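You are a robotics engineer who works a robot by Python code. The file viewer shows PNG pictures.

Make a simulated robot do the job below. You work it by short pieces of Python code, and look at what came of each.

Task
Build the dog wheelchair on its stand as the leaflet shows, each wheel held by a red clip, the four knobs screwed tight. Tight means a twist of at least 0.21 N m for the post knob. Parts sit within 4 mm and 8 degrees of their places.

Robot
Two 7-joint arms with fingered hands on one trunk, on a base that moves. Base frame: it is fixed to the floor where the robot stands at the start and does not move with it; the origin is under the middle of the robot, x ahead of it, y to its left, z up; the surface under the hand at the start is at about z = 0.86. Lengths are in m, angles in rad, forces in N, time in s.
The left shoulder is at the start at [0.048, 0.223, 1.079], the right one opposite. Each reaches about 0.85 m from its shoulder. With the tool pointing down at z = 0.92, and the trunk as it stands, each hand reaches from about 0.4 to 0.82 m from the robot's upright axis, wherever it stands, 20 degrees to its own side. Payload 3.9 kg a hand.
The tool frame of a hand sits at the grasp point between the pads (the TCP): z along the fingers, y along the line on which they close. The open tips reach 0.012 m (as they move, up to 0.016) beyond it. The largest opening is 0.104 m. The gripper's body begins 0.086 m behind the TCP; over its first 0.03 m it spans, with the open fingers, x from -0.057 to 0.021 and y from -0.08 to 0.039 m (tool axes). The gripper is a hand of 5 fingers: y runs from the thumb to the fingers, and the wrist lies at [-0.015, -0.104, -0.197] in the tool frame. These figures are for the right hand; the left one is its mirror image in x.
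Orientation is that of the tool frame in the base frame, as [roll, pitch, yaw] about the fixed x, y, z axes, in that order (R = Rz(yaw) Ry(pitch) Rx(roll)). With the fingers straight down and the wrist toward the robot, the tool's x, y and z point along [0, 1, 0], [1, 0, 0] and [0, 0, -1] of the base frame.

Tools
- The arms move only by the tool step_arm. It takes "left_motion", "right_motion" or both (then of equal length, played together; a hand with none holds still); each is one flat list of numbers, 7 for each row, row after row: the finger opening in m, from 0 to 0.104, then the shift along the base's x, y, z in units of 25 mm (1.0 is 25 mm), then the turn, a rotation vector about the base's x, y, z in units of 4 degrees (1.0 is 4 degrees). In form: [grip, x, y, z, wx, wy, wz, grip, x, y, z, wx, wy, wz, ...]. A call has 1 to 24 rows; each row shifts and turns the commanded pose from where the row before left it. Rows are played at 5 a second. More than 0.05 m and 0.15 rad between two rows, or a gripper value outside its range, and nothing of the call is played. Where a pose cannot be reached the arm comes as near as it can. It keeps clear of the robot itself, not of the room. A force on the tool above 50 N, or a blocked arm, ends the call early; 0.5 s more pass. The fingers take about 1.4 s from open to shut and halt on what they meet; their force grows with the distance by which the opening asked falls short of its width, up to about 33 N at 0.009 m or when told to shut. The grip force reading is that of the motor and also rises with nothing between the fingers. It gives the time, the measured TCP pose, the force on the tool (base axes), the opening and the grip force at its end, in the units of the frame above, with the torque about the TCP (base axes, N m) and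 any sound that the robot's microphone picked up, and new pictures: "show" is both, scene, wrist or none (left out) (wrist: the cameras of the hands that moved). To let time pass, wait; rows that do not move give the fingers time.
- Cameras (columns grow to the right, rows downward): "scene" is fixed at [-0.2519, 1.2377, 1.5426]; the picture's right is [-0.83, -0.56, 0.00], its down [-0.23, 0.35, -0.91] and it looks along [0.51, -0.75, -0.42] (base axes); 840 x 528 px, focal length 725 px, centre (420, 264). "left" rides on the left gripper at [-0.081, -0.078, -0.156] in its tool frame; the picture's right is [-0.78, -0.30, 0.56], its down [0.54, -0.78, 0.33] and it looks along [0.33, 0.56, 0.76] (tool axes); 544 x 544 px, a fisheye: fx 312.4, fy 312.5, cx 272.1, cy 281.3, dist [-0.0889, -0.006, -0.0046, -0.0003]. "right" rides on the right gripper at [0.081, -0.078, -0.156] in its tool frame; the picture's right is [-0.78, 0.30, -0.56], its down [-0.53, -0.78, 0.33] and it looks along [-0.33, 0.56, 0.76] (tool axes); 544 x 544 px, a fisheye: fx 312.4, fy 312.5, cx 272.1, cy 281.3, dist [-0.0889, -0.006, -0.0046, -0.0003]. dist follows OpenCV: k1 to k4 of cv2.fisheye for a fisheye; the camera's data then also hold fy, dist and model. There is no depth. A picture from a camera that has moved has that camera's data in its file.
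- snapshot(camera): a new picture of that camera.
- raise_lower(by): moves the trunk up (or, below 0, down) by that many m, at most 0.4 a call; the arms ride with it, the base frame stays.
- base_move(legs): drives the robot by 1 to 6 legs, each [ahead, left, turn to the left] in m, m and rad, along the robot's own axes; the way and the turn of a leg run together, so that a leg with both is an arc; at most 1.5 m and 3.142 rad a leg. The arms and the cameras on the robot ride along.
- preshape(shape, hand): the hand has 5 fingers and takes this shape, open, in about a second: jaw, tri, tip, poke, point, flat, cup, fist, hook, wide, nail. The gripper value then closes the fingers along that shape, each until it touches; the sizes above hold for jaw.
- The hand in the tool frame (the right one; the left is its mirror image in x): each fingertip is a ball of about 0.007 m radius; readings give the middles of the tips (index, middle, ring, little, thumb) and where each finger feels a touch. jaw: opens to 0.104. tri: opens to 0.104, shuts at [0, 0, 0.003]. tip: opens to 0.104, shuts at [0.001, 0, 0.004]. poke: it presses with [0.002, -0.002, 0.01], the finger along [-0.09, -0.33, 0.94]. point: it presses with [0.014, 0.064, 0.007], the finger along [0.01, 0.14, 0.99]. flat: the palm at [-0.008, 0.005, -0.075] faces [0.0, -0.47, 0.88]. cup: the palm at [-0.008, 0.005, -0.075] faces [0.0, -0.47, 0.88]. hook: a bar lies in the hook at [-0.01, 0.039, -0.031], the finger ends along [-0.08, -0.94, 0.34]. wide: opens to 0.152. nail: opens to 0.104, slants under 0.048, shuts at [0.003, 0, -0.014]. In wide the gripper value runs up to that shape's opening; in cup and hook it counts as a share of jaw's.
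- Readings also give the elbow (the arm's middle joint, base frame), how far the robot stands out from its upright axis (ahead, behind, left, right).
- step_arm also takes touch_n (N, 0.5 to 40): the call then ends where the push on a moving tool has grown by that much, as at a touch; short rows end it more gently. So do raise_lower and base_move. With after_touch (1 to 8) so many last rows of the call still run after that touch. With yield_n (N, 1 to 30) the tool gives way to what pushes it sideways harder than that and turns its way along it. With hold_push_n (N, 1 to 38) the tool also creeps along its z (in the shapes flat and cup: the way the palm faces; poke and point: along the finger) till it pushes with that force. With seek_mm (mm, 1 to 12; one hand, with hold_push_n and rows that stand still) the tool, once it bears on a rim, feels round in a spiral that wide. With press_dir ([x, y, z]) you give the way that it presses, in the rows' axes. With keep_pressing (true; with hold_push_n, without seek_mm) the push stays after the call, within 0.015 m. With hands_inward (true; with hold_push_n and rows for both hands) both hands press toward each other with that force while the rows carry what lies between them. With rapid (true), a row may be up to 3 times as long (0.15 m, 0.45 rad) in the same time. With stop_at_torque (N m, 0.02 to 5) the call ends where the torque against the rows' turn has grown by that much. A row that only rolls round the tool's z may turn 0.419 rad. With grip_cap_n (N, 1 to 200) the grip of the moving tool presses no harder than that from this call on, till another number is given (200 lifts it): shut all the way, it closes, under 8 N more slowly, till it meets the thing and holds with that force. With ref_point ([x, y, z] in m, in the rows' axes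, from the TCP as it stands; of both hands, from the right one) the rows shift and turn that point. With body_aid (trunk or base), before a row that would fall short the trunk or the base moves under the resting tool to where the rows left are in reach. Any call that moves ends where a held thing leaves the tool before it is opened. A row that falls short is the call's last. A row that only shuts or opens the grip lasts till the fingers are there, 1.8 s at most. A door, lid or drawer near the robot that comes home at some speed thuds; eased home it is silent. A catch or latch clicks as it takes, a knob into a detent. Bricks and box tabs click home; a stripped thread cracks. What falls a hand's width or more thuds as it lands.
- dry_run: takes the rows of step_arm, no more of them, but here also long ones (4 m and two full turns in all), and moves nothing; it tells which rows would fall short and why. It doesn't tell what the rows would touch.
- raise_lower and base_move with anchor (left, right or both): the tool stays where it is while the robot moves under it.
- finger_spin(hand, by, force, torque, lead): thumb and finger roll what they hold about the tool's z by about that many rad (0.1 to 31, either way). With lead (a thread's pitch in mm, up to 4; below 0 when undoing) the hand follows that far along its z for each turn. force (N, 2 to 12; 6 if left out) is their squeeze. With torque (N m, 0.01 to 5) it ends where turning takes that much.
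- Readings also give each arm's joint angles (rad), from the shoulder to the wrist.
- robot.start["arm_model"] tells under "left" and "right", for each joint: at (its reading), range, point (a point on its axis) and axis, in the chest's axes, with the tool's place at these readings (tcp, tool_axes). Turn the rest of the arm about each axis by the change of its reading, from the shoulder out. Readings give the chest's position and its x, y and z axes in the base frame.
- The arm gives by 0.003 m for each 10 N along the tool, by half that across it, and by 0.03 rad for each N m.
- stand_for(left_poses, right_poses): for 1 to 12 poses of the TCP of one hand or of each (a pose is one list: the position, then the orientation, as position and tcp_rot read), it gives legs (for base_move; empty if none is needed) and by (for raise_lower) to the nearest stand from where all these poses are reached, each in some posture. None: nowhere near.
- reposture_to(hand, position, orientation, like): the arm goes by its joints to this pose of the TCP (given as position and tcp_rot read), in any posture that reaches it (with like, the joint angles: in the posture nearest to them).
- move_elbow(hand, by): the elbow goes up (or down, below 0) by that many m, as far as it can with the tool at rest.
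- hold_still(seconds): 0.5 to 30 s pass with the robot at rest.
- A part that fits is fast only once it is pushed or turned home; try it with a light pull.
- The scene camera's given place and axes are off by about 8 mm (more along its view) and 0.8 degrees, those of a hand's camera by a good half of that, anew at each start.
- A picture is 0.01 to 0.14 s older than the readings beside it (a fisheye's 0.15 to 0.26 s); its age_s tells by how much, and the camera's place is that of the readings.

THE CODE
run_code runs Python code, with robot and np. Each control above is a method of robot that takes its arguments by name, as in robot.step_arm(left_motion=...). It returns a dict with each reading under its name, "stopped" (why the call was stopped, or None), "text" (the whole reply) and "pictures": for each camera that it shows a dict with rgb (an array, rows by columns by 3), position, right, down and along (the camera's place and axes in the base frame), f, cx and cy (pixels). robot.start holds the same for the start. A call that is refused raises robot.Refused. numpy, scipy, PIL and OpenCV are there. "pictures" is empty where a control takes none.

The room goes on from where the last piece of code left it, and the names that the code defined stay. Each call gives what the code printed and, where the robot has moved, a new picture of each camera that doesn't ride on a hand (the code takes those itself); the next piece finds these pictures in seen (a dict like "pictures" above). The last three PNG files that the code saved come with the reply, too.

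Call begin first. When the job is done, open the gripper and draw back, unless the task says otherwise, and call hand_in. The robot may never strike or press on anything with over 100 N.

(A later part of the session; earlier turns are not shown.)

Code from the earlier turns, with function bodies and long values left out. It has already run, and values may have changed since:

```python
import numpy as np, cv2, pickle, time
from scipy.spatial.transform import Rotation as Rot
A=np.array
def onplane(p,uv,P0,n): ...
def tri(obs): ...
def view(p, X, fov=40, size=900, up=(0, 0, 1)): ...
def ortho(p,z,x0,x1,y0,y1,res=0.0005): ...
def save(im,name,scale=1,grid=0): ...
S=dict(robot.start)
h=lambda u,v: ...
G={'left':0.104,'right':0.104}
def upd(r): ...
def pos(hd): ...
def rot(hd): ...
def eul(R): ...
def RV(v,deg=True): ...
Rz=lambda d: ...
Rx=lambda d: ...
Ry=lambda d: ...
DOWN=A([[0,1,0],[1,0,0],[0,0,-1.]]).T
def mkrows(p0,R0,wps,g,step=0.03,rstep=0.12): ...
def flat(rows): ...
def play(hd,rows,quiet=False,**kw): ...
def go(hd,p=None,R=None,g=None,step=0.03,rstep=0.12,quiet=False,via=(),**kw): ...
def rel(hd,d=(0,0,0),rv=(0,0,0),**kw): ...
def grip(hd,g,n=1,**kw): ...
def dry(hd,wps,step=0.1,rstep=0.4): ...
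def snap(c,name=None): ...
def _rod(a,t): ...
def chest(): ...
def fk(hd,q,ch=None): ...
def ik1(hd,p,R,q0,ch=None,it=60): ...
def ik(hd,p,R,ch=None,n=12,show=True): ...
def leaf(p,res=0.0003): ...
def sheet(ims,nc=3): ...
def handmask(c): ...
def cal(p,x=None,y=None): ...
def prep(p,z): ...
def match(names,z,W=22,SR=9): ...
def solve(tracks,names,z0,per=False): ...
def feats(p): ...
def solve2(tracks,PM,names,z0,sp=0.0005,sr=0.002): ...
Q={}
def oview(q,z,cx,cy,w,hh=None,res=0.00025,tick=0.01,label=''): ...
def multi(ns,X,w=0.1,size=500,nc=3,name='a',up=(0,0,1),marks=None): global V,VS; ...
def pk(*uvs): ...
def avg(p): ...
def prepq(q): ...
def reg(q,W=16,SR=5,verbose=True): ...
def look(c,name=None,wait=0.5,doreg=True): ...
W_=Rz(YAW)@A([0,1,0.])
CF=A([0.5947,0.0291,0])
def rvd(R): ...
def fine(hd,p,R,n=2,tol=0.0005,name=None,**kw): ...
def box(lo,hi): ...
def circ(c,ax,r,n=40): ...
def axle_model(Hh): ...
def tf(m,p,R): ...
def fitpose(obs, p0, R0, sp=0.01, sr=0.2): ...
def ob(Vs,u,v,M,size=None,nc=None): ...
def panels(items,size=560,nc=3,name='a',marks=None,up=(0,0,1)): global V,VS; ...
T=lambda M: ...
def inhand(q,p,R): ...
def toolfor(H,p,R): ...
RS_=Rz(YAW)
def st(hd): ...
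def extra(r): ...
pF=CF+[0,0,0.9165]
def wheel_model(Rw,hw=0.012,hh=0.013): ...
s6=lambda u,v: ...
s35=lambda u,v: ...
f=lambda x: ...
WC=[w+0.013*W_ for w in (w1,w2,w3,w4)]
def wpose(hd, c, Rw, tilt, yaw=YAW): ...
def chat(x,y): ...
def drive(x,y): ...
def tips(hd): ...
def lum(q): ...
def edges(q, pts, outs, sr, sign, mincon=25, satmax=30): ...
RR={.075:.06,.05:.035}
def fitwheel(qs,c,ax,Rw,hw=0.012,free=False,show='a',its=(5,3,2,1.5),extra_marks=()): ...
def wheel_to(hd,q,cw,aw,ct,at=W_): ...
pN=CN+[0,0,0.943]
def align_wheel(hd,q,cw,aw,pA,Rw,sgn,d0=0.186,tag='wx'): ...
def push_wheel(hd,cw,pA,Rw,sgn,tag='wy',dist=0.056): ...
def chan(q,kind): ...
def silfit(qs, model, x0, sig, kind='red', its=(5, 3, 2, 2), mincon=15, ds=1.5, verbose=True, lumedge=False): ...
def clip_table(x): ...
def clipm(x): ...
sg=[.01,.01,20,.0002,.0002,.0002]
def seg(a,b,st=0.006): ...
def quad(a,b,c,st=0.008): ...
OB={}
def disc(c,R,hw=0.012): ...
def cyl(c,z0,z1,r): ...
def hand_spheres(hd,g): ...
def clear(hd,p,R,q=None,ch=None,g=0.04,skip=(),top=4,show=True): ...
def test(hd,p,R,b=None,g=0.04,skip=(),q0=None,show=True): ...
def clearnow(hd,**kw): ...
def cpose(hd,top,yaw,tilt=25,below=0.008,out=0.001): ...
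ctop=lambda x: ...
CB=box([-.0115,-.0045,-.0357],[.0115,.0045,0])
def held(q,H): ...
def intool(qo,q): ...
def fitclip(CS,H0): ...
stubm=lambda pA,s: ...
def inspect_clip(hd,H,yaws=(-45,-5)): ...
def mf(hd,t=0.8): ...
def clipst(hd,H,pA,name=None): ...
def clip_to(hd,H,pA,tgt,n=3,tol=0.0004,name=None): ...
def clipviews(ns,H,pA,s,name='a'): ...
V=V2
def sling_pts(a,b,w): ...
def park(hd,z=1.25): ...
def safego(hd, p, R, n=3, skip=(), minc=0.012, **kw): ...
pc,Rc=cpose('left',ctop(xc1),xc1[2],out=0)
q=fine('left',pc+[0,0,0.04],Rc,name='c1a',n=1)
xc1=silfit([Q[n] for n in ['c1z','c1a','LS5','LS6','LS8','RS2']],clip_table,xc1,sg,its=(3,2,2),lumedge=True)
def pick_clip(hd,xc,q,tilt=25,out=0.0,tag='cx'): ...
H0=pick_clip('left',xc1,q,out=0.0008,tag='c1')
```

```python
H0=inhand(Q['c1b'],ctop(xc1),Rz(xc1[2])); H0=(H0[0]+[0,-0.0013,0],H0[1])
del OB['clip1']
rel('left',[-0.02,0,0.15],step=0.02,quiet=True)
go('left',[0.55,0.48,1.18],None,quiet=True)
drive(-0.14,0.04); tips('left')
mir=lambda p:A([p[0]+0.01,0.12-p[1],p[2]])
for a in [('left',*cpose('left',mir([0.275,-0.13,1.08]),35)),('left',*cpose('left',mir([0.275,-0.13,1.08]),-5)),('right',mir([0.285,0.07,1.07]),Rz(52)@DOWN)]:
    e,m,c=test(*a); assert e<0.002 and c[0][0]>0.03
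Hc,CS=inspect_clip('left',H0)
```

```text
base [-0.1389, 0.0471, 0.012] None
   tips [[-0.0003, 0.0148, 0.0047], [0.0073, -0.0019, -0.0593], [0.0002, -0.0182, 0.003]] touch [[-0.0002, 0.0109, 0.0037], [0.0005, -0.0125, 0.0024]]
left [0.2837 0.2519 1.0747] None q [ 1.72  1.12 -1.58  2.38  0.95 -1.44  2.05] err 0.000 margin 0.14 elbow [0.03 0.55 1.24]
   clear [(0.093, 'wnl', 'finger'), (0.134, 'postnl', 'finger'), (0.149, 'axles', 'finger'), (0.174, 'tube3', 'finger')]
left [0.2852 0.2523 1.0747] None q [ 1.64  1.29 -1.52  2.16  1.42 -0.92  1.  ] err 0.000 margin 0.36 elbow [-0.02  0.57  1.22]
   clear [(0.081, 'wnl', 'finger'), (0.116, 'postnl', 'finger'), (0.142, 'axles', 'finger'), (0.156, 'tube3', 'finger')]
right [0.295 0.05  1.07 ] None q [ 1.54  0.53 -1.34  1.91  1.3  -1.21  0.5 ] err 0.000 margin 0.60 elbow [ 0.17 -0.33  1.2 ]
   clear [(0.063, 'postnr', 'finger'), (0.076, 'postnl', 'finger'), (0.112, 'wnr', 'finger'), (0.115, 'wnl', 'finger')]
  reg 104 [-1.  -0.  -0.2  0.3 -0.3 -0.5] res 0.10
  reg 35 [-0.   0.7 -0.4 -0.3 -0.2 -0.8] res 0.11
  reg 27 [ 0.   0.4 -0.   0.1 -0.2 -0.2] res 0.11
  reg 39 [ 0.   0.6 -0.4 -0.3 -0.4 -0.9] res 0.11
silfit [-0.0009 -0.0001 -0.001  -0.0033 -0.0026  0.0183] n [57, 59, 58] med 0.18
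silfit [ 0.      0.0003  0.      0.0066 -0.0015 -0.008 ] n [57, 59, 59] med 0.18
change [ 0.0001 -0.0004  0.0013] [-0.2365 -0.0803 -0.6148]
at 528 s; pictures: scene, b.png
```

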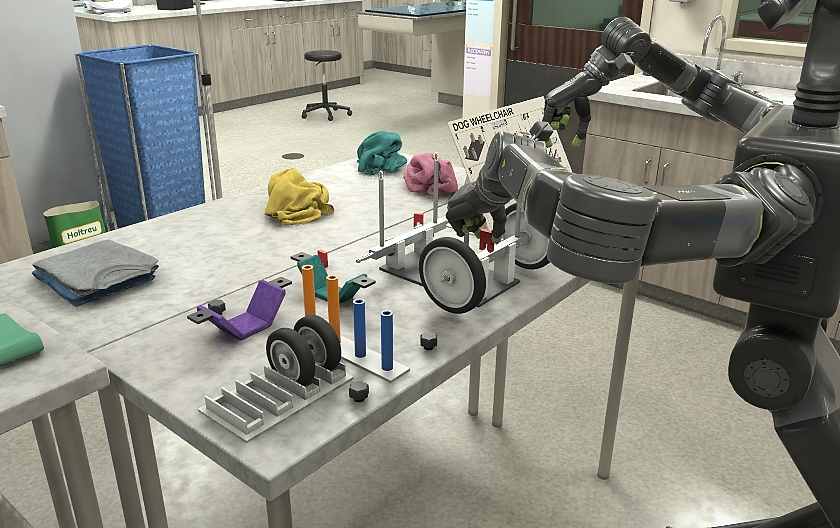

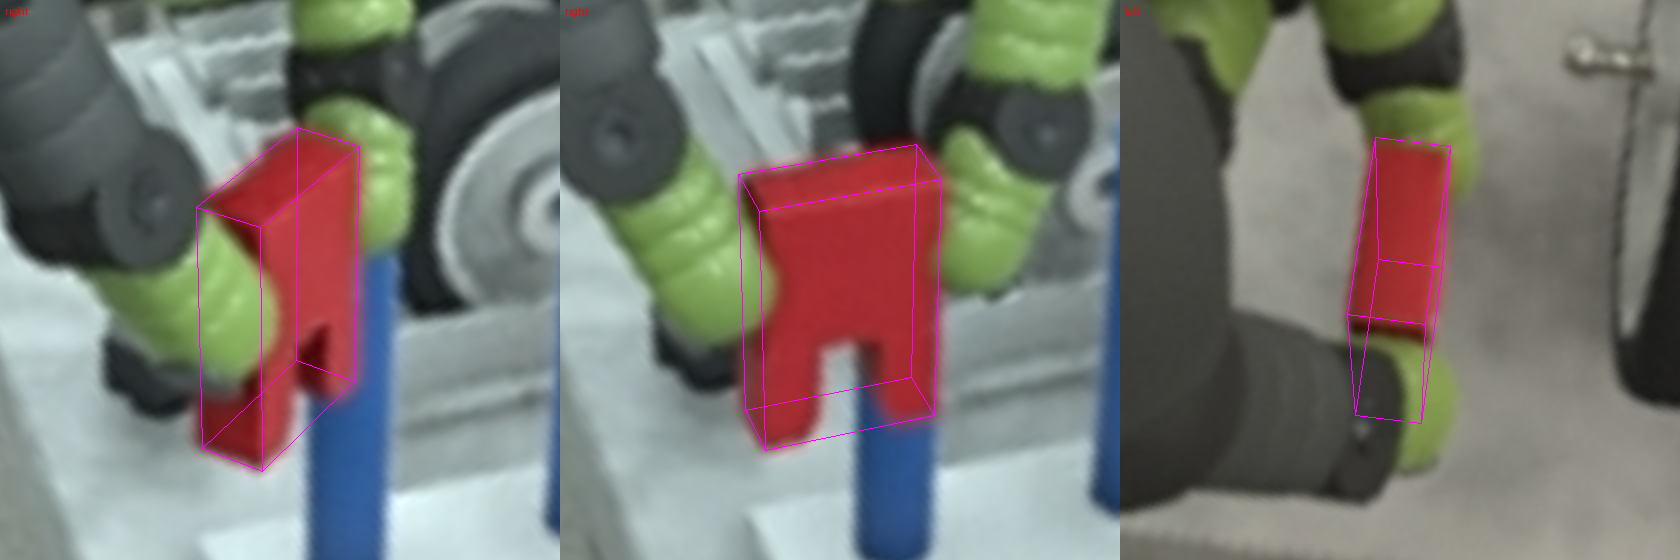

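```python
pt,Rt=toolfor(Hc,pN+0.153*W_+[0,0,0.0357+0.0075],RS_)
go('left',pt+0.035*W_,Rt,via=[(pt+0.05*W_+[-0.02,0,0.08],Rt)],step=0.015,touch_n=3)
look('left','c1e')
q=fine('left',pt+0.018*W_,Rt,n=1,name='c1f')
multi(['c1e','c1f'],pN+.152*W_,w=0.06,size=750,nc=2,marks=stubm(pN,1))
```

```text
left p [0.3957 0.2398 0.9794] rv [-24.8   1.1  -4.8] F [-0.5, -0.1, -0.4] T [0.02, 0.02, 0.04] gap 0.0178 gf 12.3 stop None
  reg 25 [ 0.8  0.8  0.7  0.5 -1.8  0.5] res 0.15
  reg 29 [ 0.8  0.9  0.7  0.9 -1.7  0.3] res 0.18
  err mm [ -2.4 -17.2   0.3] deg [-0.1  -0.03 -0.05]
  reg 23 [ 0.   1.7  0.5  0.6 -0.8  0.1] res 0.14
  err mm [ 0.2 -2.  -0.8] deg [-0.06  0.05 -0.1 ]
at 538 s; pictures: scene, a.png
```

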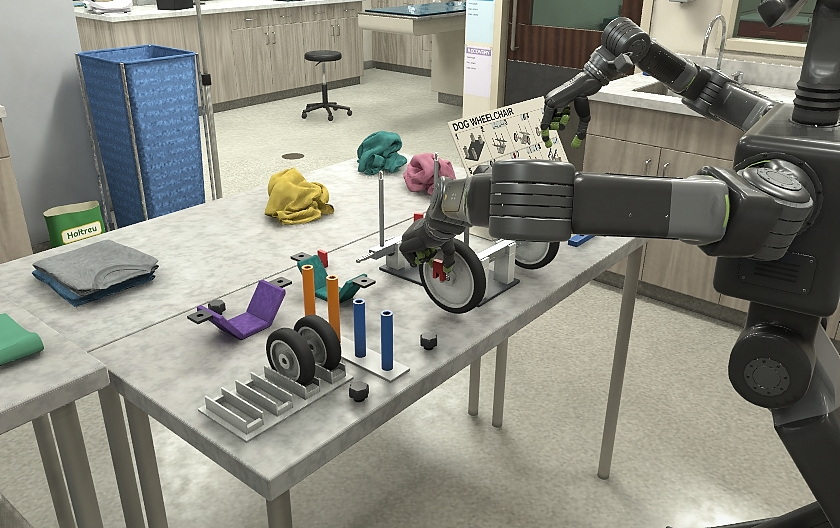

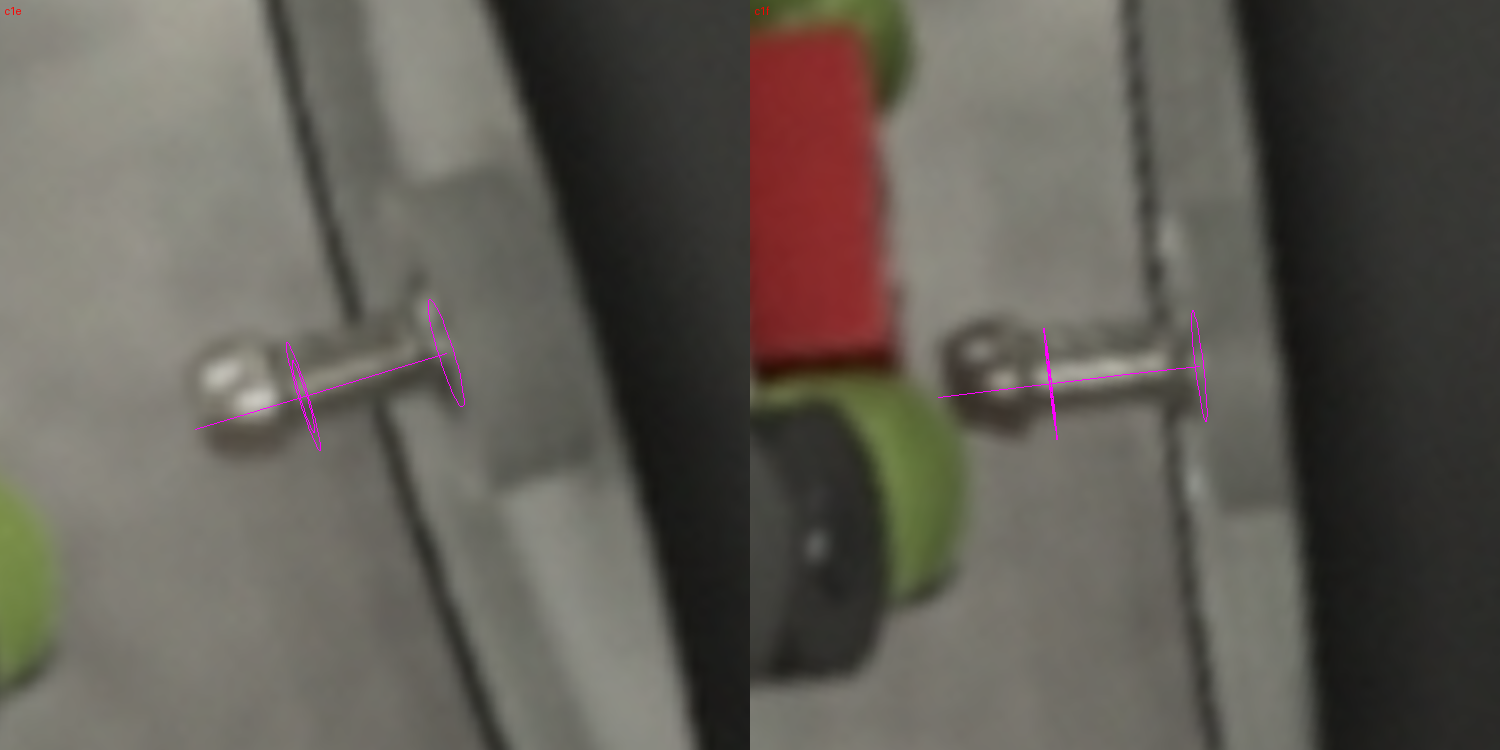

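```python
q,b=clip_to('left',Hc,pN,[0.0008,0.158,0.007],n=1)
q,b=clip_to('left',Hc,pN,[0.0008,0.1537,0.0065],name='c1g')
r=rel('left',[0,0,-0.021],step=0.001,touch_n=4)
q,b=clipst('left',Hc,pN,'c1h'); tips('left')
clipviews(['c1g','c1h'],Hc,pN,1)
```

```text
reg 30 [ 0.1  1.4  0.4  0.7 -1.2 -0.6] res 0.13
clip bottom (U,W,Z) mm [ -0.3 172.9   8.1] F [-0.2 -0.1  0.2]
  reg 29 [ 0.1  0.8 -0.1 -0.1 -1.3  0.1] res 0.12
clip bottom (U,W,Z) mm [  0.9 156.8   8.4] F [-0.1  0.2 -0.3]
  reg 29 [ 0.1  0.8 -0.  -0.1 -1.3  0.3] res 0.13
clip bottom (U,W,Z) mm [  0.9 156.9   8.5] F [-0.  -0.1 -0. ]
  reg 29 [ 0.4  0.9 -0.   0.7 -0.7 -0.2] res 0.11
clip bottom (U,W,Z) mm [  0.  154.3   6.1] F [-0.1  0.1  0. ]
  reg 29 [ 0.5  0.6  0.7 -0.5 -0.9  0.7] res 0.18
clip bottom (U,W,Z) mm [  1.1 153.3   6.6] F [-0.1 -0.2 -0. ]
  reg 25 [ 0.6  0.6  0.7 -0.5 -1.3  0.9] res 0.17
clip bottom (U,W,Z) mm [  0.8 153.6   6.4] F [-0.   0.1  0.2]
  > heard: snap
  > stopped in row 20 (left hand): the force on the tool changed by as much as was asked; the commanded pose now lies on the row's line, as far along as the tool got
left p [0.3931 0.2035 0.9623] rv [-24.8   1.1  -4.8] F [-1.7, 0.9, 0.2] T [-0.01, -0.05, 0.0] gap 0.0188 gf 12.4 stop stopped in row 20 (left hand): the force on the tool changed by as much as was asked; the commanded pose now lies on the row's line, as far along as the tool got
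  reg 20 [ 0.8  1.7  0.1  0.6 -0.9  0.2] res 0.11
clip bottom (U,W,Z) mm [  2.1 153.4 -10. ] F [-1.4  0.6  1.2]
   tips [[-0.0011, 0.0141, 0.0043], [0.0073, -0.0019, -0.0593], [-0.0013, -0.0179, 0.0019]] touch [[-0.0005, 0.01, 0.0044], [-0.0011, -0.0144, 0.0021]]
at 550 s; pictures: scene, a.png
```

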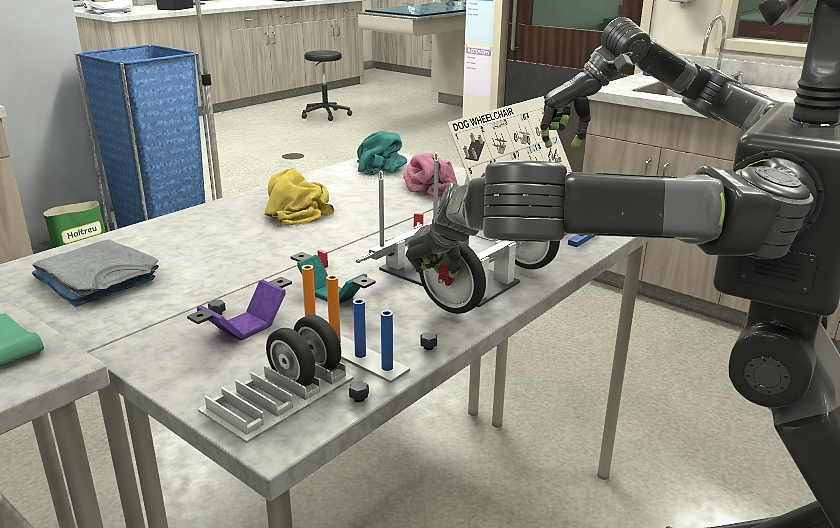

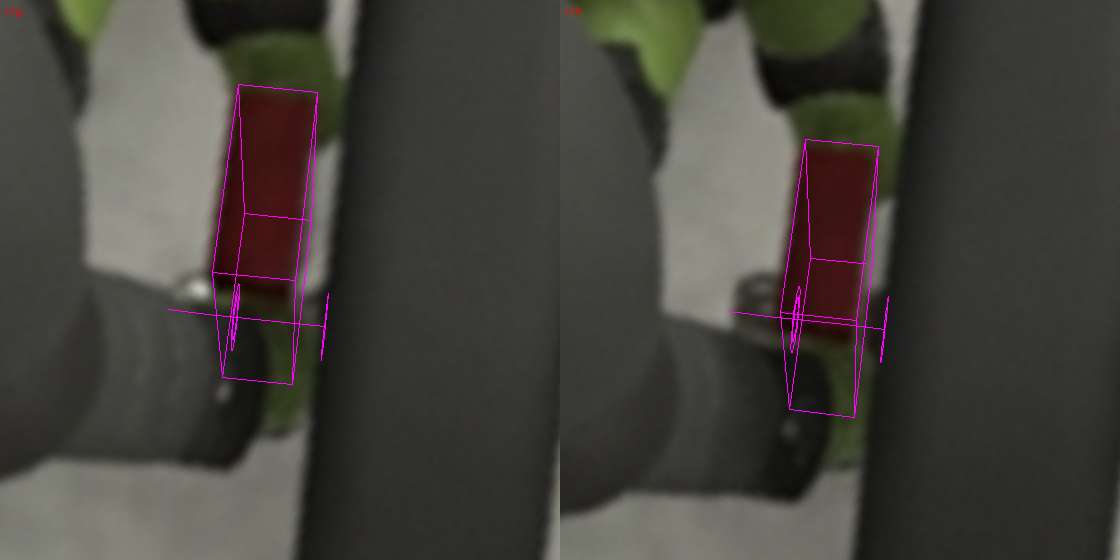

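```python
def release_clip(hd,H,pA,s,tag):
    rel(hd,[0,0,0.0022],quiet=True); clipst(hd,H,pA)
    rel(hd,[0,0,-0.0012],quiet=True)
    grip(hd,0.038,quiet=True)
    r=rel(hd,s*0.025*W_+[0,0,0.02],step=0.008,touch_n=3); look(hd,tag+'j')
release_clip('left',Hc,pN,1,'c1')
rel('left',0.04*W_+[0,0,0.05],step=0.015,touch_n=3); look('left','c1k')
multi(['c1j','c1k'],pN+.152*W_,w=0.09,size=700,nc=2,marks=stubm(pN,1))
OB['cn']=np.vstack([cyl(pN+s*.155*W_,0.932,0.968,0.01) for s in(-1,1)])
qL=[1.3,.7,-1.3,1.3,1.8,-1,-1.2]; qR=[1.3,.4,-1.3,1.3,1.5,-1.1,-.6]
for tl in(-30,-38):
  for d in(0.184,0.133):
    test('left',*wpose('left',pF+d*W_,.05,tl),b=(-0.03,0.0),g=0.024,q0=qL)
    test('right',*wpose('right',pF-d*W_,.05,tl),b=(-0.03,0.0),g=0.024,q0=qR)
test('left',*wpose('left',WC[2],.05,0),b=(-0.03,0.2),q0=qL,skip=['w3'])
test('right',*wpose('right',WC[3],.05,0),b=(-0.05,0.5),q0=qR,skip=['w4','w3'])
```

```text
reg 26 [ 0.4  1.   0.1  0.1 -0.5  1.2] res 0.14
clip bottom (U,W,Z) mm [  1.6 153.3  -8.8] F [ 0.3  0.5 -1.7]
left p [0.3948 0.2282 0.9831] rv [-24.7   1.1  -4.7] F [0.3, 0.3, 0.0] T [0.01, -0.01, 0.0] gap 0.0372 gf 0.0 stop None
  reg 30 [-0.1  1.4  0.4  1.  -0.4 -0.1] res 0.17
left p [0.3983 0.2704 1.0338] rv [-24.7   1.1  -4.7] F [0.0, 0.2, 0.1] T [-0.01, 0.01, 0.06] gap 0.0372 gf 0.2 stop None
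  reg 70 [-0.2  0.9  0.1  0.2 -0.5 -0. ] res 0.09
left [0.5923 0.2143 0.9524] (-0.03, 0.0) q [ 1.16  0.67 -1.02  1.14  1.73 -1.09 -1.62] err 0.000 margin 0.92 elbow [0.23 0.41 1.11]
   clear [(0.025, 'axles', 'finger'), (0.041, 'teal', 'finger'), (0.052, 'postfl', 'finger'), (0.081, 'table', 'finger')]
right [ 0.5558 -0.1519  0.9524] (-0.03, 0.0) q [ 1.17  0.75 -1.19  1.54  1.42 -0.85 -0.98] err 0.000 margin 0.98 elbow [ 0.22 -0.43  1.11]
   clear [(0.009, 'leaflet', 'finger'), (0.025, 'axles', 'finger'), (0.053, 'postfr', 'finger'), (0.081, 'table', 'finger')]
left [0.5872 0.1635 0.9524] (-0.03, 0.0) q [ 1.18  0.63 -1.09  1.22  1.68 -1.01 -1.49] err 0.000 margin 0.99 elbow [0.24 0.4  1.11]
   clear [(0.002, 'postfl', 'finger'), (0.025, 'axles', 'finger'), (0.058, 'wnl', 'cam'), (0.059, 'teal', 'finger')]
right [ 0.5609 -0.1012  0.9524] (-0.03, 0.0) q [ 1.2   0.64 -1.23  1.51  1.32 -0.85 -0.86] err 0.000 margin 1.01 elbow [ 0.24 -0.4   1.11]
   clear [(0.002, 'postfr', 'finger'), (0.025, 'axles', 'finger'), (0.053, 'leaflet', 'hand'), (0.058, 'wnr', 'cam')]
left [0.5875 0.2147 0.9492] (-0.03, 0.0) q [ 1.08  0.75 -1.    1.29  1.72 -0.93 -1.66] err 0.000 margin 1.08 elbow [0.2  0.43 1.1 ]
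   clear [(0.025, 'axles', 'finger'), (0.034, 'teal', 'finger'), (0.055, 'postfl', 'finger'), (0.065, 'wnl', 'hand')]
right [ 0.5511 -0.1515  0.9492] (-0.03, 0.0) q [ 1.14  0.81 -1.23  1.65  1.25 -0.71 -0.89] err 0.000 margin 0.86 elbow [ 0.21 -0.45  1.11]
   clear [(0.011, 'leaflet', 'finger'), (0.025, 'axles', 'finger'), (0.055, 'postfr', 'finger'), (0.065, 'wnr', 'hand')]
left [0.5824 0.164  0.9492] (-0.03, 0.0) q [ 1.12  0.71 -1.1   1.36  1.65 -0.85 -1.51] err 0.000 margin 1.11 elbow [0.22 0.42 1.1 ]
   clear [(0.01, 'postfl', 'finger'), (0.025, 'axles', 'finger'), (0.047, 'wnl', 'cam'), (0.052, 'teal', 'finger')]
right [ 0.5561 -0.1007  0.9492] (-0.03, 0.0) q [ 1.17  0.69 -1.27  1.63  1.13 -0.73 -0.75] err 0.000 margin 0.89 elbow [ 0.23 -0.42  1.11]
   clear [(0.01, 'postfr', 'finger'), (0.025, 'axles', 'finger'), (0.047, 'wnr', 'cam'), (0.056, 'cn', 'cam')]
left [0.4706 0.5399 0.9553] (-0.03, 0.2) q [ 1.3   0.89 -1.24  1.06  2.01 -1.55 -1.54] err 0.000 margin 0.45 elbow [0.19 0.66 1.15]
   clear [(0.004, 'w4', 'finger'), (0.083, 'tube2', 'finger'), (0.084, 'table', 'finger'), (0.087, 'tube1', 'finger')]
right [0.4655 0.4844 0.9553] (-0.05, 0.5) q [ 1.26  0.41 -1.22  1.34  1.61 -1.18 -0.66] err 0.000 margin 0.81 elbow [0.26 0.16 1.12]
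   clear [(0.03, 'tube1', 'hand'), (0.03, 'tube2', 'finger'), (0.049, 'postnl', 'fore'), (0.067, 'wnl', 'upper')]
at 560 s; pictures: scene, a.png
```

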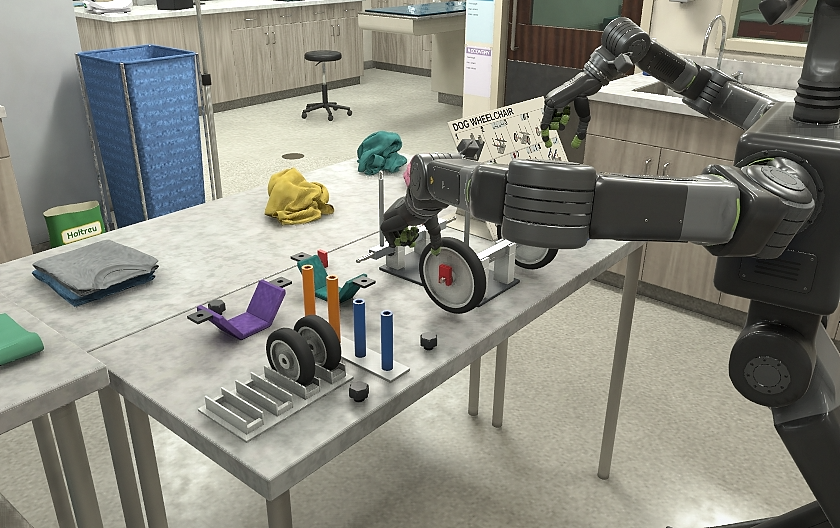

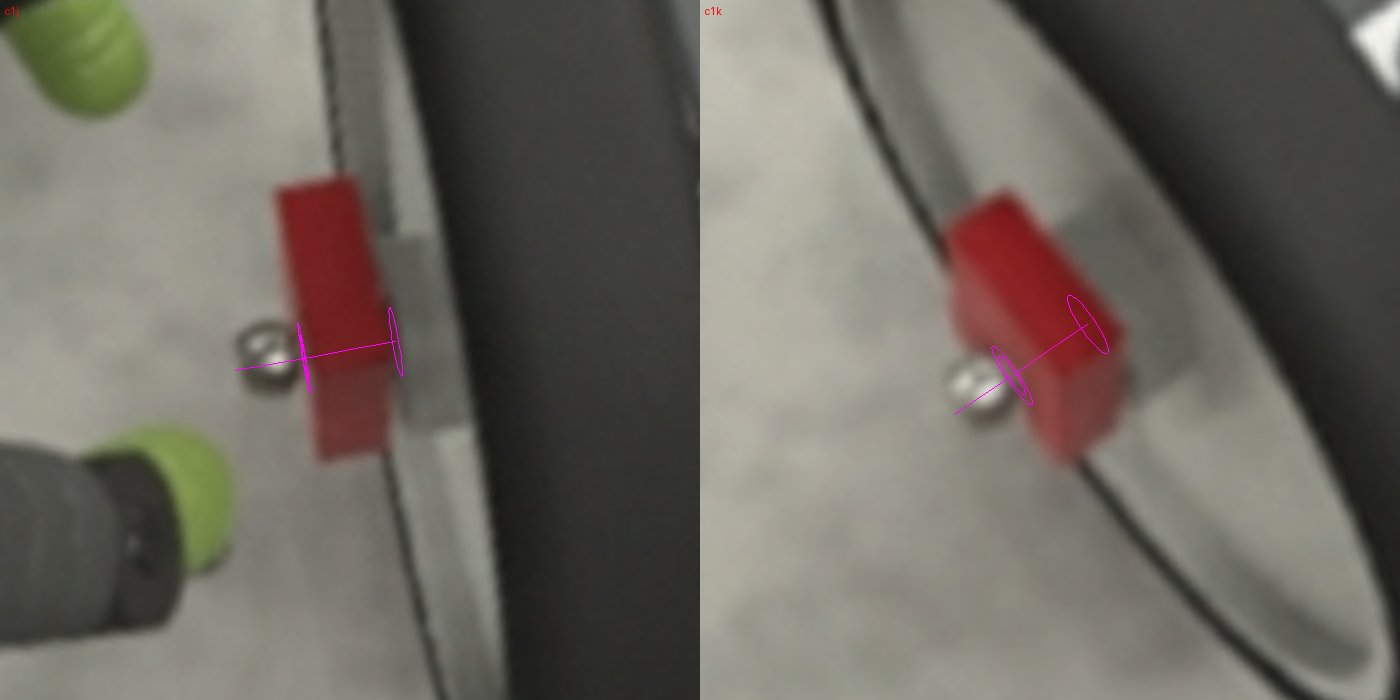

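```python
park('left',1.2); park('right')
upd(robot.preshape(shape='tri',hand='left')); grip('left',0.037,quiet=True,grip_cap_n=14)
drive(-0.03,0.22)
p1,R1=wpose('left',WC[2],.05,0)
safego('left',p1+[0,0,0.15],R1)
safego('left',p1+[0,0,0.03],R1,step=0.015,touch_n=4); q=fine('left',p1+[0,0,0.03],R1,name='w3b',n=1)
RR[.05]=0.0357
print(WC[2]); c3,a3=fitwheel([q,Q['LS8'],Q['LS5'],Q['LS4']],WC[2],W_,.05,show=None)
multi(['w3b'],WC[2],w=0.16,size=800,nc=1,marks=tf(wheel_model(.05),c3,RS_))
```

```text
left parked [0.2813 0.3266 1.1994] elbow [-0.0595, 0.5839, 1.2656] None
right parked [ 0.2806 -0.2323  1.2491] elbow [0.0006, -0.4817, 1.2295] None
base [-0.0306, 0.217, -0.004] None
left p [0.4698 0.5398 1.1048] rv [  0.1  -0.2 -95.6] F [0.5, -0.1, 0.1] T [-0.01, 0.0, -0.01] gap 0.036 gf 0.0 stop None
   elbow [0.1964, 0.6889, 1.2683] [ 1.89  0.91 -1.79  1.13  2.37 -1.58 -1.43] [(0.129, 'w3', 'finger'), (0.13, 'w4', 'finger'), (0.144, 'tube1', 'finger'), (0.159, 'tube2', 'finger')]
left p [0.4701 0.5393 0.9833] rv [ -0.1  -0.4 -96.1] F [0.2, 0.0, -0.6] T [0.01, -0.01, -0.02] gap 0.036 gf 0.1 stop None
   elbow [0.1985, 0.694, 1.2263] [ 1.71  0.92 -1.87  1.17  2.38 -1.37 -1.57] [(0.013, 'w3', 'finger'), (0.016, 'w4', 'finger'), (0.092, 'tube1', 'finger'), (0.094, 'tube2', 'finger')]
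  reg 82 [-1.2 -0.7  0.9  1.  -0.1  1.3] res 0.14
  err mm [0.1 1.1 0.7] deg [0.25 0.15 0.24]
  reg 80 [-0.5 -0.4  0.5  1.6 -0.5  1.2] res 0.14
  err mm [-0.5  0.3  1. ] deg [-0.14 -0.18 -0.25]
[0.4706 0.5399 0.9138]
wheel [0.4705 0.5396 0.9142] axis tilt (toward U, Z) deg [-0.15 -0.17] rr 0.0360 n [73, 123, 102, 91] med px 0.20
at 583 s; pictures: scene, a.png
```

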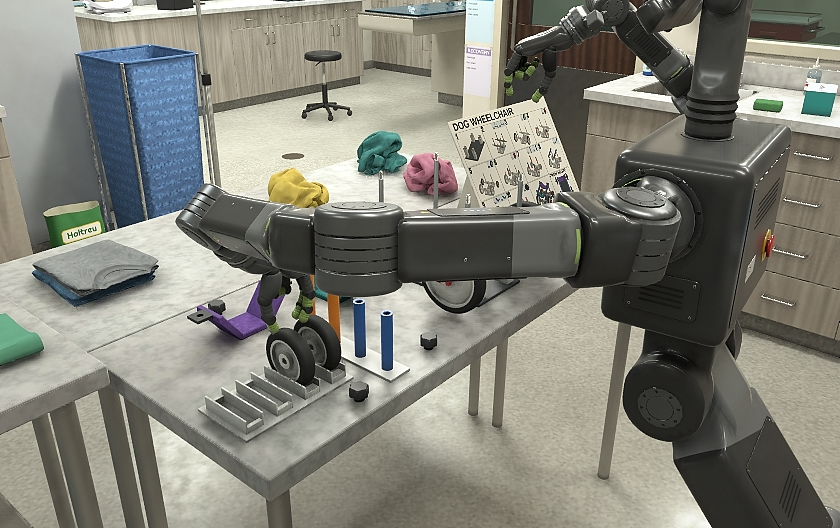

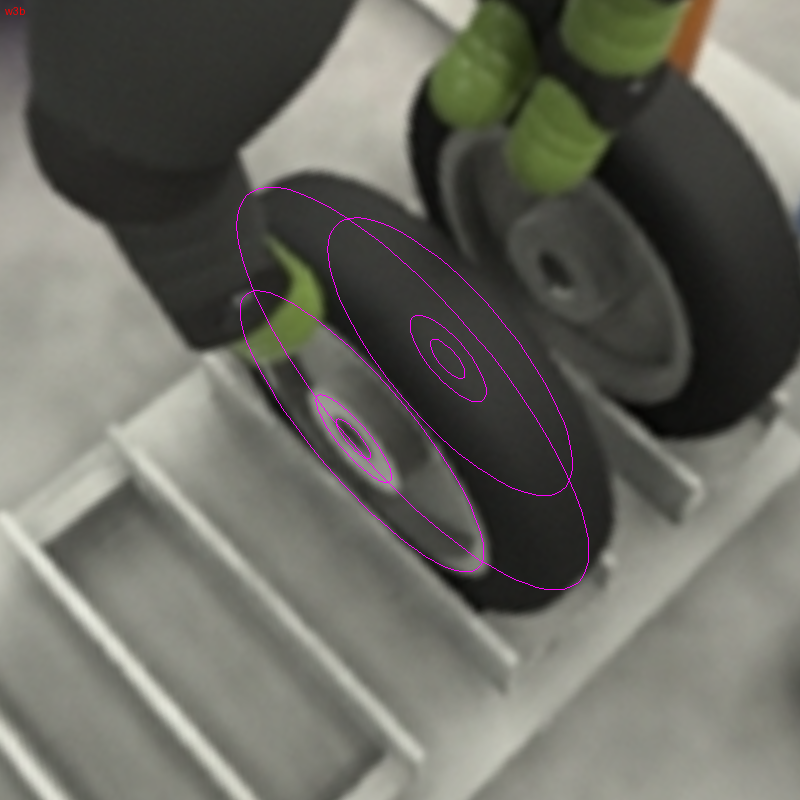

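```python
def pick_wheel(hd,c,Rw,q):
    p1,R1=wpose(hd,c,Rw,0)
    r=rel(hd,p1-q['TP'],rvd(R1@q['TR'].T),step=0.005,touch_n=3); assert not r['stopped']
    grip(hd,0.0,n=3,grip_cap_n=14); tips(hd)
    rel(hd,[0,0,0.035],step=0.005,quiet=True); rel(hd,[0,0,0.06],step=0.012); tips(hd)
    assert S[hd+'_finger_gap']>0.012
pick_wheel('left',c3,.05,q); del OB['w3']
go('left',[0.47,0.53,1.17],None,step=0.02,quiet=True)
drive(-0.03,0.0); tips('left')
pw,Rw=wpose('left',pF+.186*W_,.05,-38)
safego('left',pw+[0,0,0.17],Rw,step=0.02,rstep=0.06)
safego('left',pw+[0,0,0.03],Rw,step=0.012,touch_n=4); tips('left')
pv=A([0.495,0.0,1.04]); Rv=Rz(30)@DOWN
safego('right',pv+[0,0,0.15],Rv); safego('right',pv,Rv,step=0.015,touch_n=4)
q=look('left','w3e'); qo=look('right','w3eo')
cw=q['TP']+q['TR']@A([0,0,.042])
cw,aw=fitwheel([q,qo],cw,-q['TR'][:,1],.05,extra_marks=tf(axle_model(.173),pF,RS_)); print(RS_.T@(cw-pF))
multi(['w3e','w3eo','ax9'],pF+0.145*W_,w=0.07,size=560,nc=3,name='b',marks=tf(axle_model(.173),pF,RS_)+[pF+0.1622*W_])
```

```text
left p [0.4708 0.5424 0.9566] rv [ -0.1  -0.3 -96.1] F [0.4, -0.6, -1.0] T [-0.04, 0.06, 0.01] gap 0.036 gf 0.0 stop None
left p [0.4686 0.5426 0.9553] rv [ -0.2  -0.4 -96. ] F [0.3, 0.0, 1.3] T [-0.03, 0.01, 0.04] gap 0.0176 gf 14.3 stop None
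   tips [[-0.0096, 0.0155, 0.004], [0.0096, 0.0155, 0.0034], [0.0, -0.0194, 0.0028]] touch [[-0.0091, 0.0099, 0.0045], [0.0087, 0.0107, 0.0044], [0.0003, -0.0139, 0.0033]]
left p [0.4721 0.5416 1.0503] rv [ -0.1  -0.3 -96.1] F [0.8, 0.3, -1.0] T [-0.02, -0.04, -0.01] gap 0.0166 gf 13.5 stop None
   tips [[-0.0079, 0.0152, 0.0045], [0.0078, 0.0152, 0.0036], [-0.0005, -0.0188, 0.0035]] touch [[-0.0085, 0.0102, 0.0052], [0.0083, 0.0106, 0.0034], [-0.0014, -0.0135, 0.0031]]
base [-0.0288, 0.0061, -0.001] None
   tips [[-0.0079, 0.0152, 0.0045], [0.0093, 0.0148, 0.0042], [0.0008, -0.0192, 0.0029]] touch [[-0.0084, 0.0106, 0.005], [0.0089, 0.0094, 0.0038], [-0.0007, -0.0141, 0.002]]
left p [0.5897 0.2165 1.1172] rv [ 29.  -31.3 -91.7] F [-0.1, -0.5, -1.0] T [0.0, 0.03, 0.0] gap 0.0166 gf 14.0 stop None
   elbow [0.2183, 0.4575, 1.2481] [ 1.76  0.85 -1.61  1.34  2.13 -0.91 -1.54] [(0.081, 'postfl', 'finger'), (0.162, 'postnl', 'finger'), (0.178, 'wnl', 'finger'), (0.188, 'axles', 'finger')]
left p [0.588  0.2191 0.9763] rv [ 28.7 -31.7 -92. ] F [0.2, -0.6, -1.0] T [0.01, 0.03, 0.0] gap 0.0157 gf 14.2 stop None
   elbow [0.2161, 0.4576, 1.1835] [ 1.46  0.86 -1.59  1.34  2.12 -0.7  -1.73] [(0.052, 'axles', 'finger'), (0.057, 'postfl', 'finger'), (0.058, 'teal', 'finger'), (0.082, 'wnl', 'finger')]
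   tips [[-0.0092, 0.0146, 0.0049], [0.0079, 0.0154, 0.0038], [0.0008, -0.0192, 0.0029]] touch [[-0.0083, 0.0098, 0.0044], [0.009, 0.0099, 0.0038], [0.0002, -0.0135, 0.0027]]
right p [ 0.4958 -0.0043  1.1919] rv [-0.1  0.4 30.3] F [-0.5, 0.5, 0.3] T [-0.03, 0.01, 0.0] gap 0.0383 gf 0.1 stop None
   elbow [0.293, -0.3185, 1.2603] [ 1.7   0.34 -1.16  1.51  1.27 -1.5   0.6 ] [(0.126, 'postfr', 'finger'), (0.134, 'postnr', 'finger'), (0.153, 'postfl', 'finger'), (0.19, 'postnl', 'finger')]
right p [0.4933 0.     1.0394] rv [ 0.2  0.3 29.6] F [-0.6, -0.4, -0.7] T [0.01, 0.0, 0.01] gap 0.0383 gf 0.0 stop None
   elbow [0.2899, -0.3352, 1.1719] [ 1.43  0.41 -1.29  1.66  1.04 -1.3   0.71] [(0.039, 'postfr', 'finger'), (0.068, 'postnr', 'hand'), (0.083, 'wnr', 'finger'), (0.108, 'postfl', 'finger')]
  reg 69 [-1.1  0.1  0.4  0.5  0.1 -0.7] res 0.15
  reg 75 [ 0.3  0.9  0.1 -0.8 -1.1 -0.4] res 0.14
wheel [0.6129 0.2194 0.9434] axis tilt (toward U, Z) deg [1.56 0.34] rr 0.0358 n [84, 130] med px 0.10
[-0.0007  0.1912  0.0269]
at 619 s; pictures: scene, a.png, b.png
```

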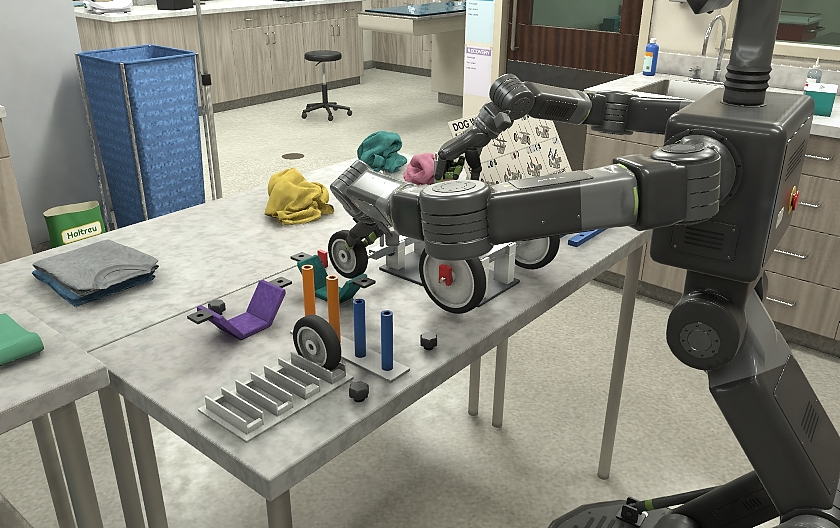

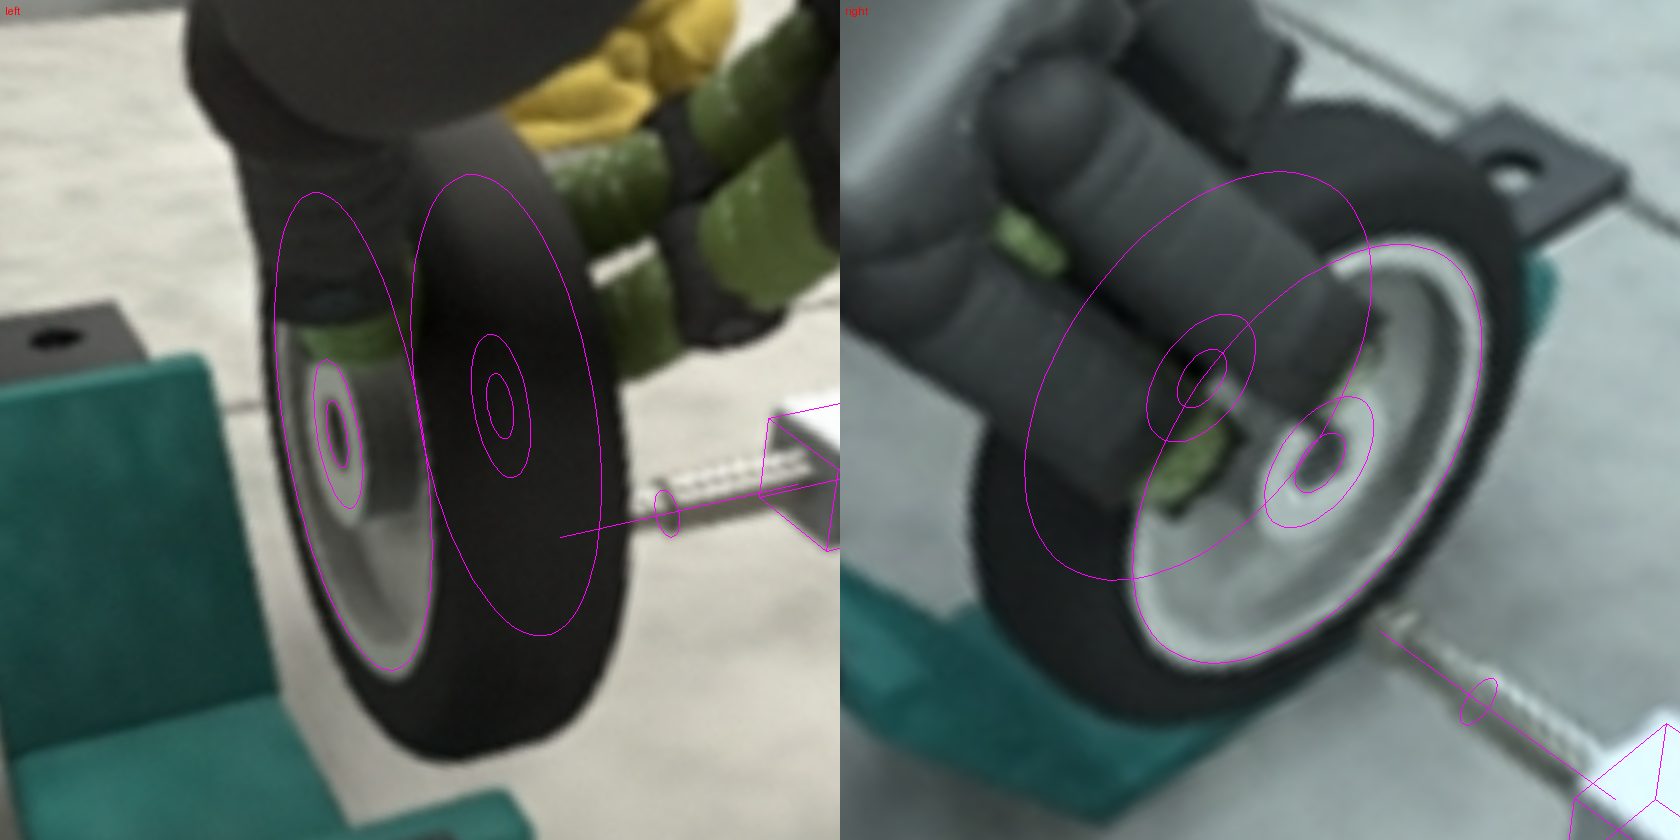

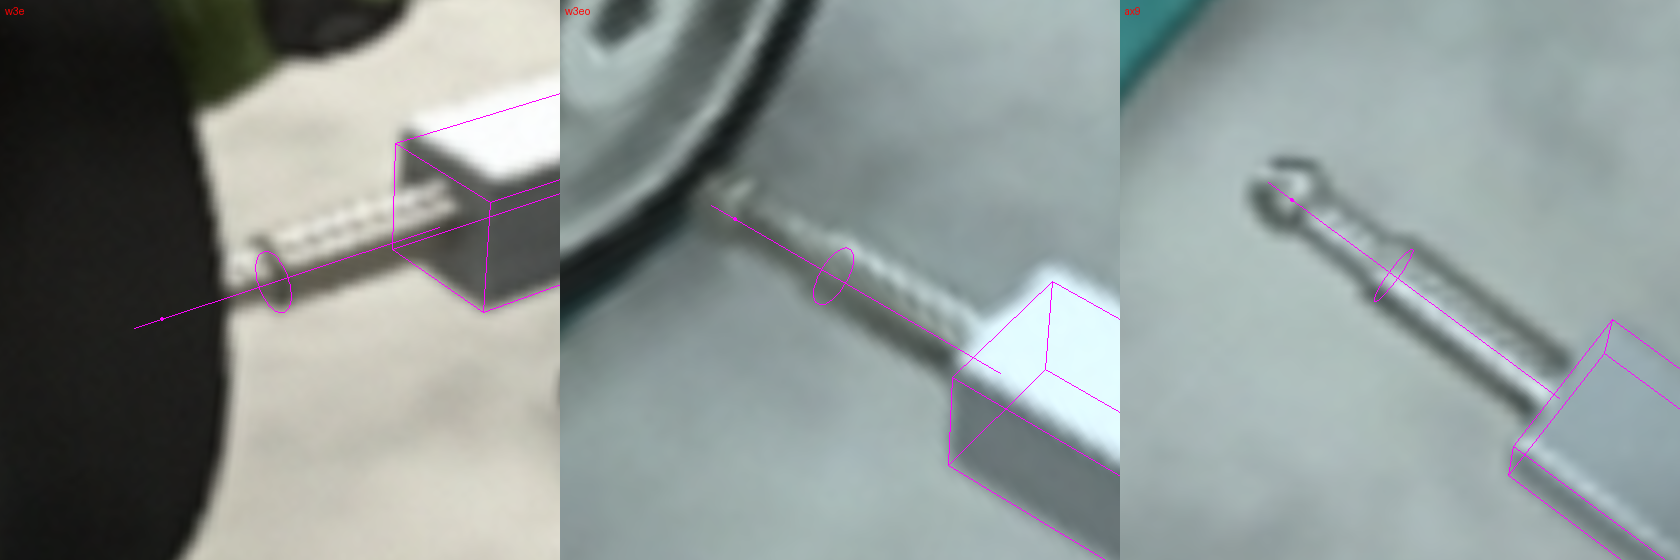

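```python
pF=CF+[0,0,0.9181]
q,cw,aw,e=align_wheel('left',q,cw,aw,pF,.05,1,d0=0.184)
multi(['wx','wxo'],pF+0.155*W_,w=0.07,size=700,nc=2,name='b',marks=tf(axle_model(.173),pF,RS_)+[pF+0.1622*W_])
if np.hypot(e[0],e[2])<0.0012: e=push_wheel('left',cw,pF,.05,1,dist=0.054)
```

```text
reg 40 [-2.6 -0.1  0.1  0.6  0.6 -1.5] res 0.21
  reg 63 [ 0.3  0.8  0.3 -0.2 -0.9  0.5] res 0.12
wheel [0.6111 0.2105 0.9194] axis tilt (toward U, Z) deg [ 0.07 -0.34] rr 0.0358 n [54, 119] med px 0.10
  hub error mm [-1.6 -1.9  1.3]
  reg 40 [-1.1 -0.  -0.2 -0.2  0.3 -0.6] res 0.15
  reg 65 [ 0.3  0.8  0.3 -0.7 -1.1  0.7] res 0.16
wheel [0.6122 0.2123 0.9177] axis tilt (toward U, Z) deg [0.62 0.44] rr 0.0357 n [47, 119] med px 0.10
  hub error mm [-0.7  0.  -0.4]
  reg 32 [-2.  -0.7  0.  -0.1  0.7 -0.4] res 0.20
  reg 70 [ 0.3  0.8  0.2 -0.7 -1.3  0.8] res 0.16
wheel [0.6134 0.2121 0.9181] axis tilt (toward U, Z) deg [-1.66 -1.02] rr 0.0357 n [34, 121] med px 0.10
  hub error mm [ 0.5 -0.1  0. ]
  > stopped in row 18 (left hand): the force on the tool changed by as much as was asked; the commanded pose now lies on the row's line, as far along as the tool got
left p [0.5872 0.184  0.9526] rv [ 29.  -31.1 -89.5] F [-2.4, 3.3, 1.1] T [0.05, 0.01, 0.04] gap 0.0162 gf 14.5 stop stopped in row 18 (left hand): the force on the tool changed by as much as was asked; the commanded pose now lies on the row's line, as far along as the tool got
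[-0.0007 -0.0289  0.0011]
   tips [[-0.0103, 0.014, 0.0053], [0.0084, 0.0143, 0.0041], [-0.0006, -0.0205, 0.003]] touch [[-0.009, 0.0093, 0.0037], [0.0088, 0.0084, 0.0021], [-0.001, -0.0148, 0.0026]]
  reg 27 [-1.8  0.4 -1.1  0.2  0.5  0.1] res 0.19
  reg 51 [ 0.2  0.8  0.2  0.1 -0.9 -0.6] res 0.15
[-1.8, 2.83, 1.94]
wheel [0.6099 0.1873 0.9181] axis tilt (toward U, Z) deg [-2.92  1.21] rr 0.0357 n [86, 97] med px 0.10
[-0.0005  0.1589 -0.    ]
at 631 s; pictures: scene, b.png, a.png
```

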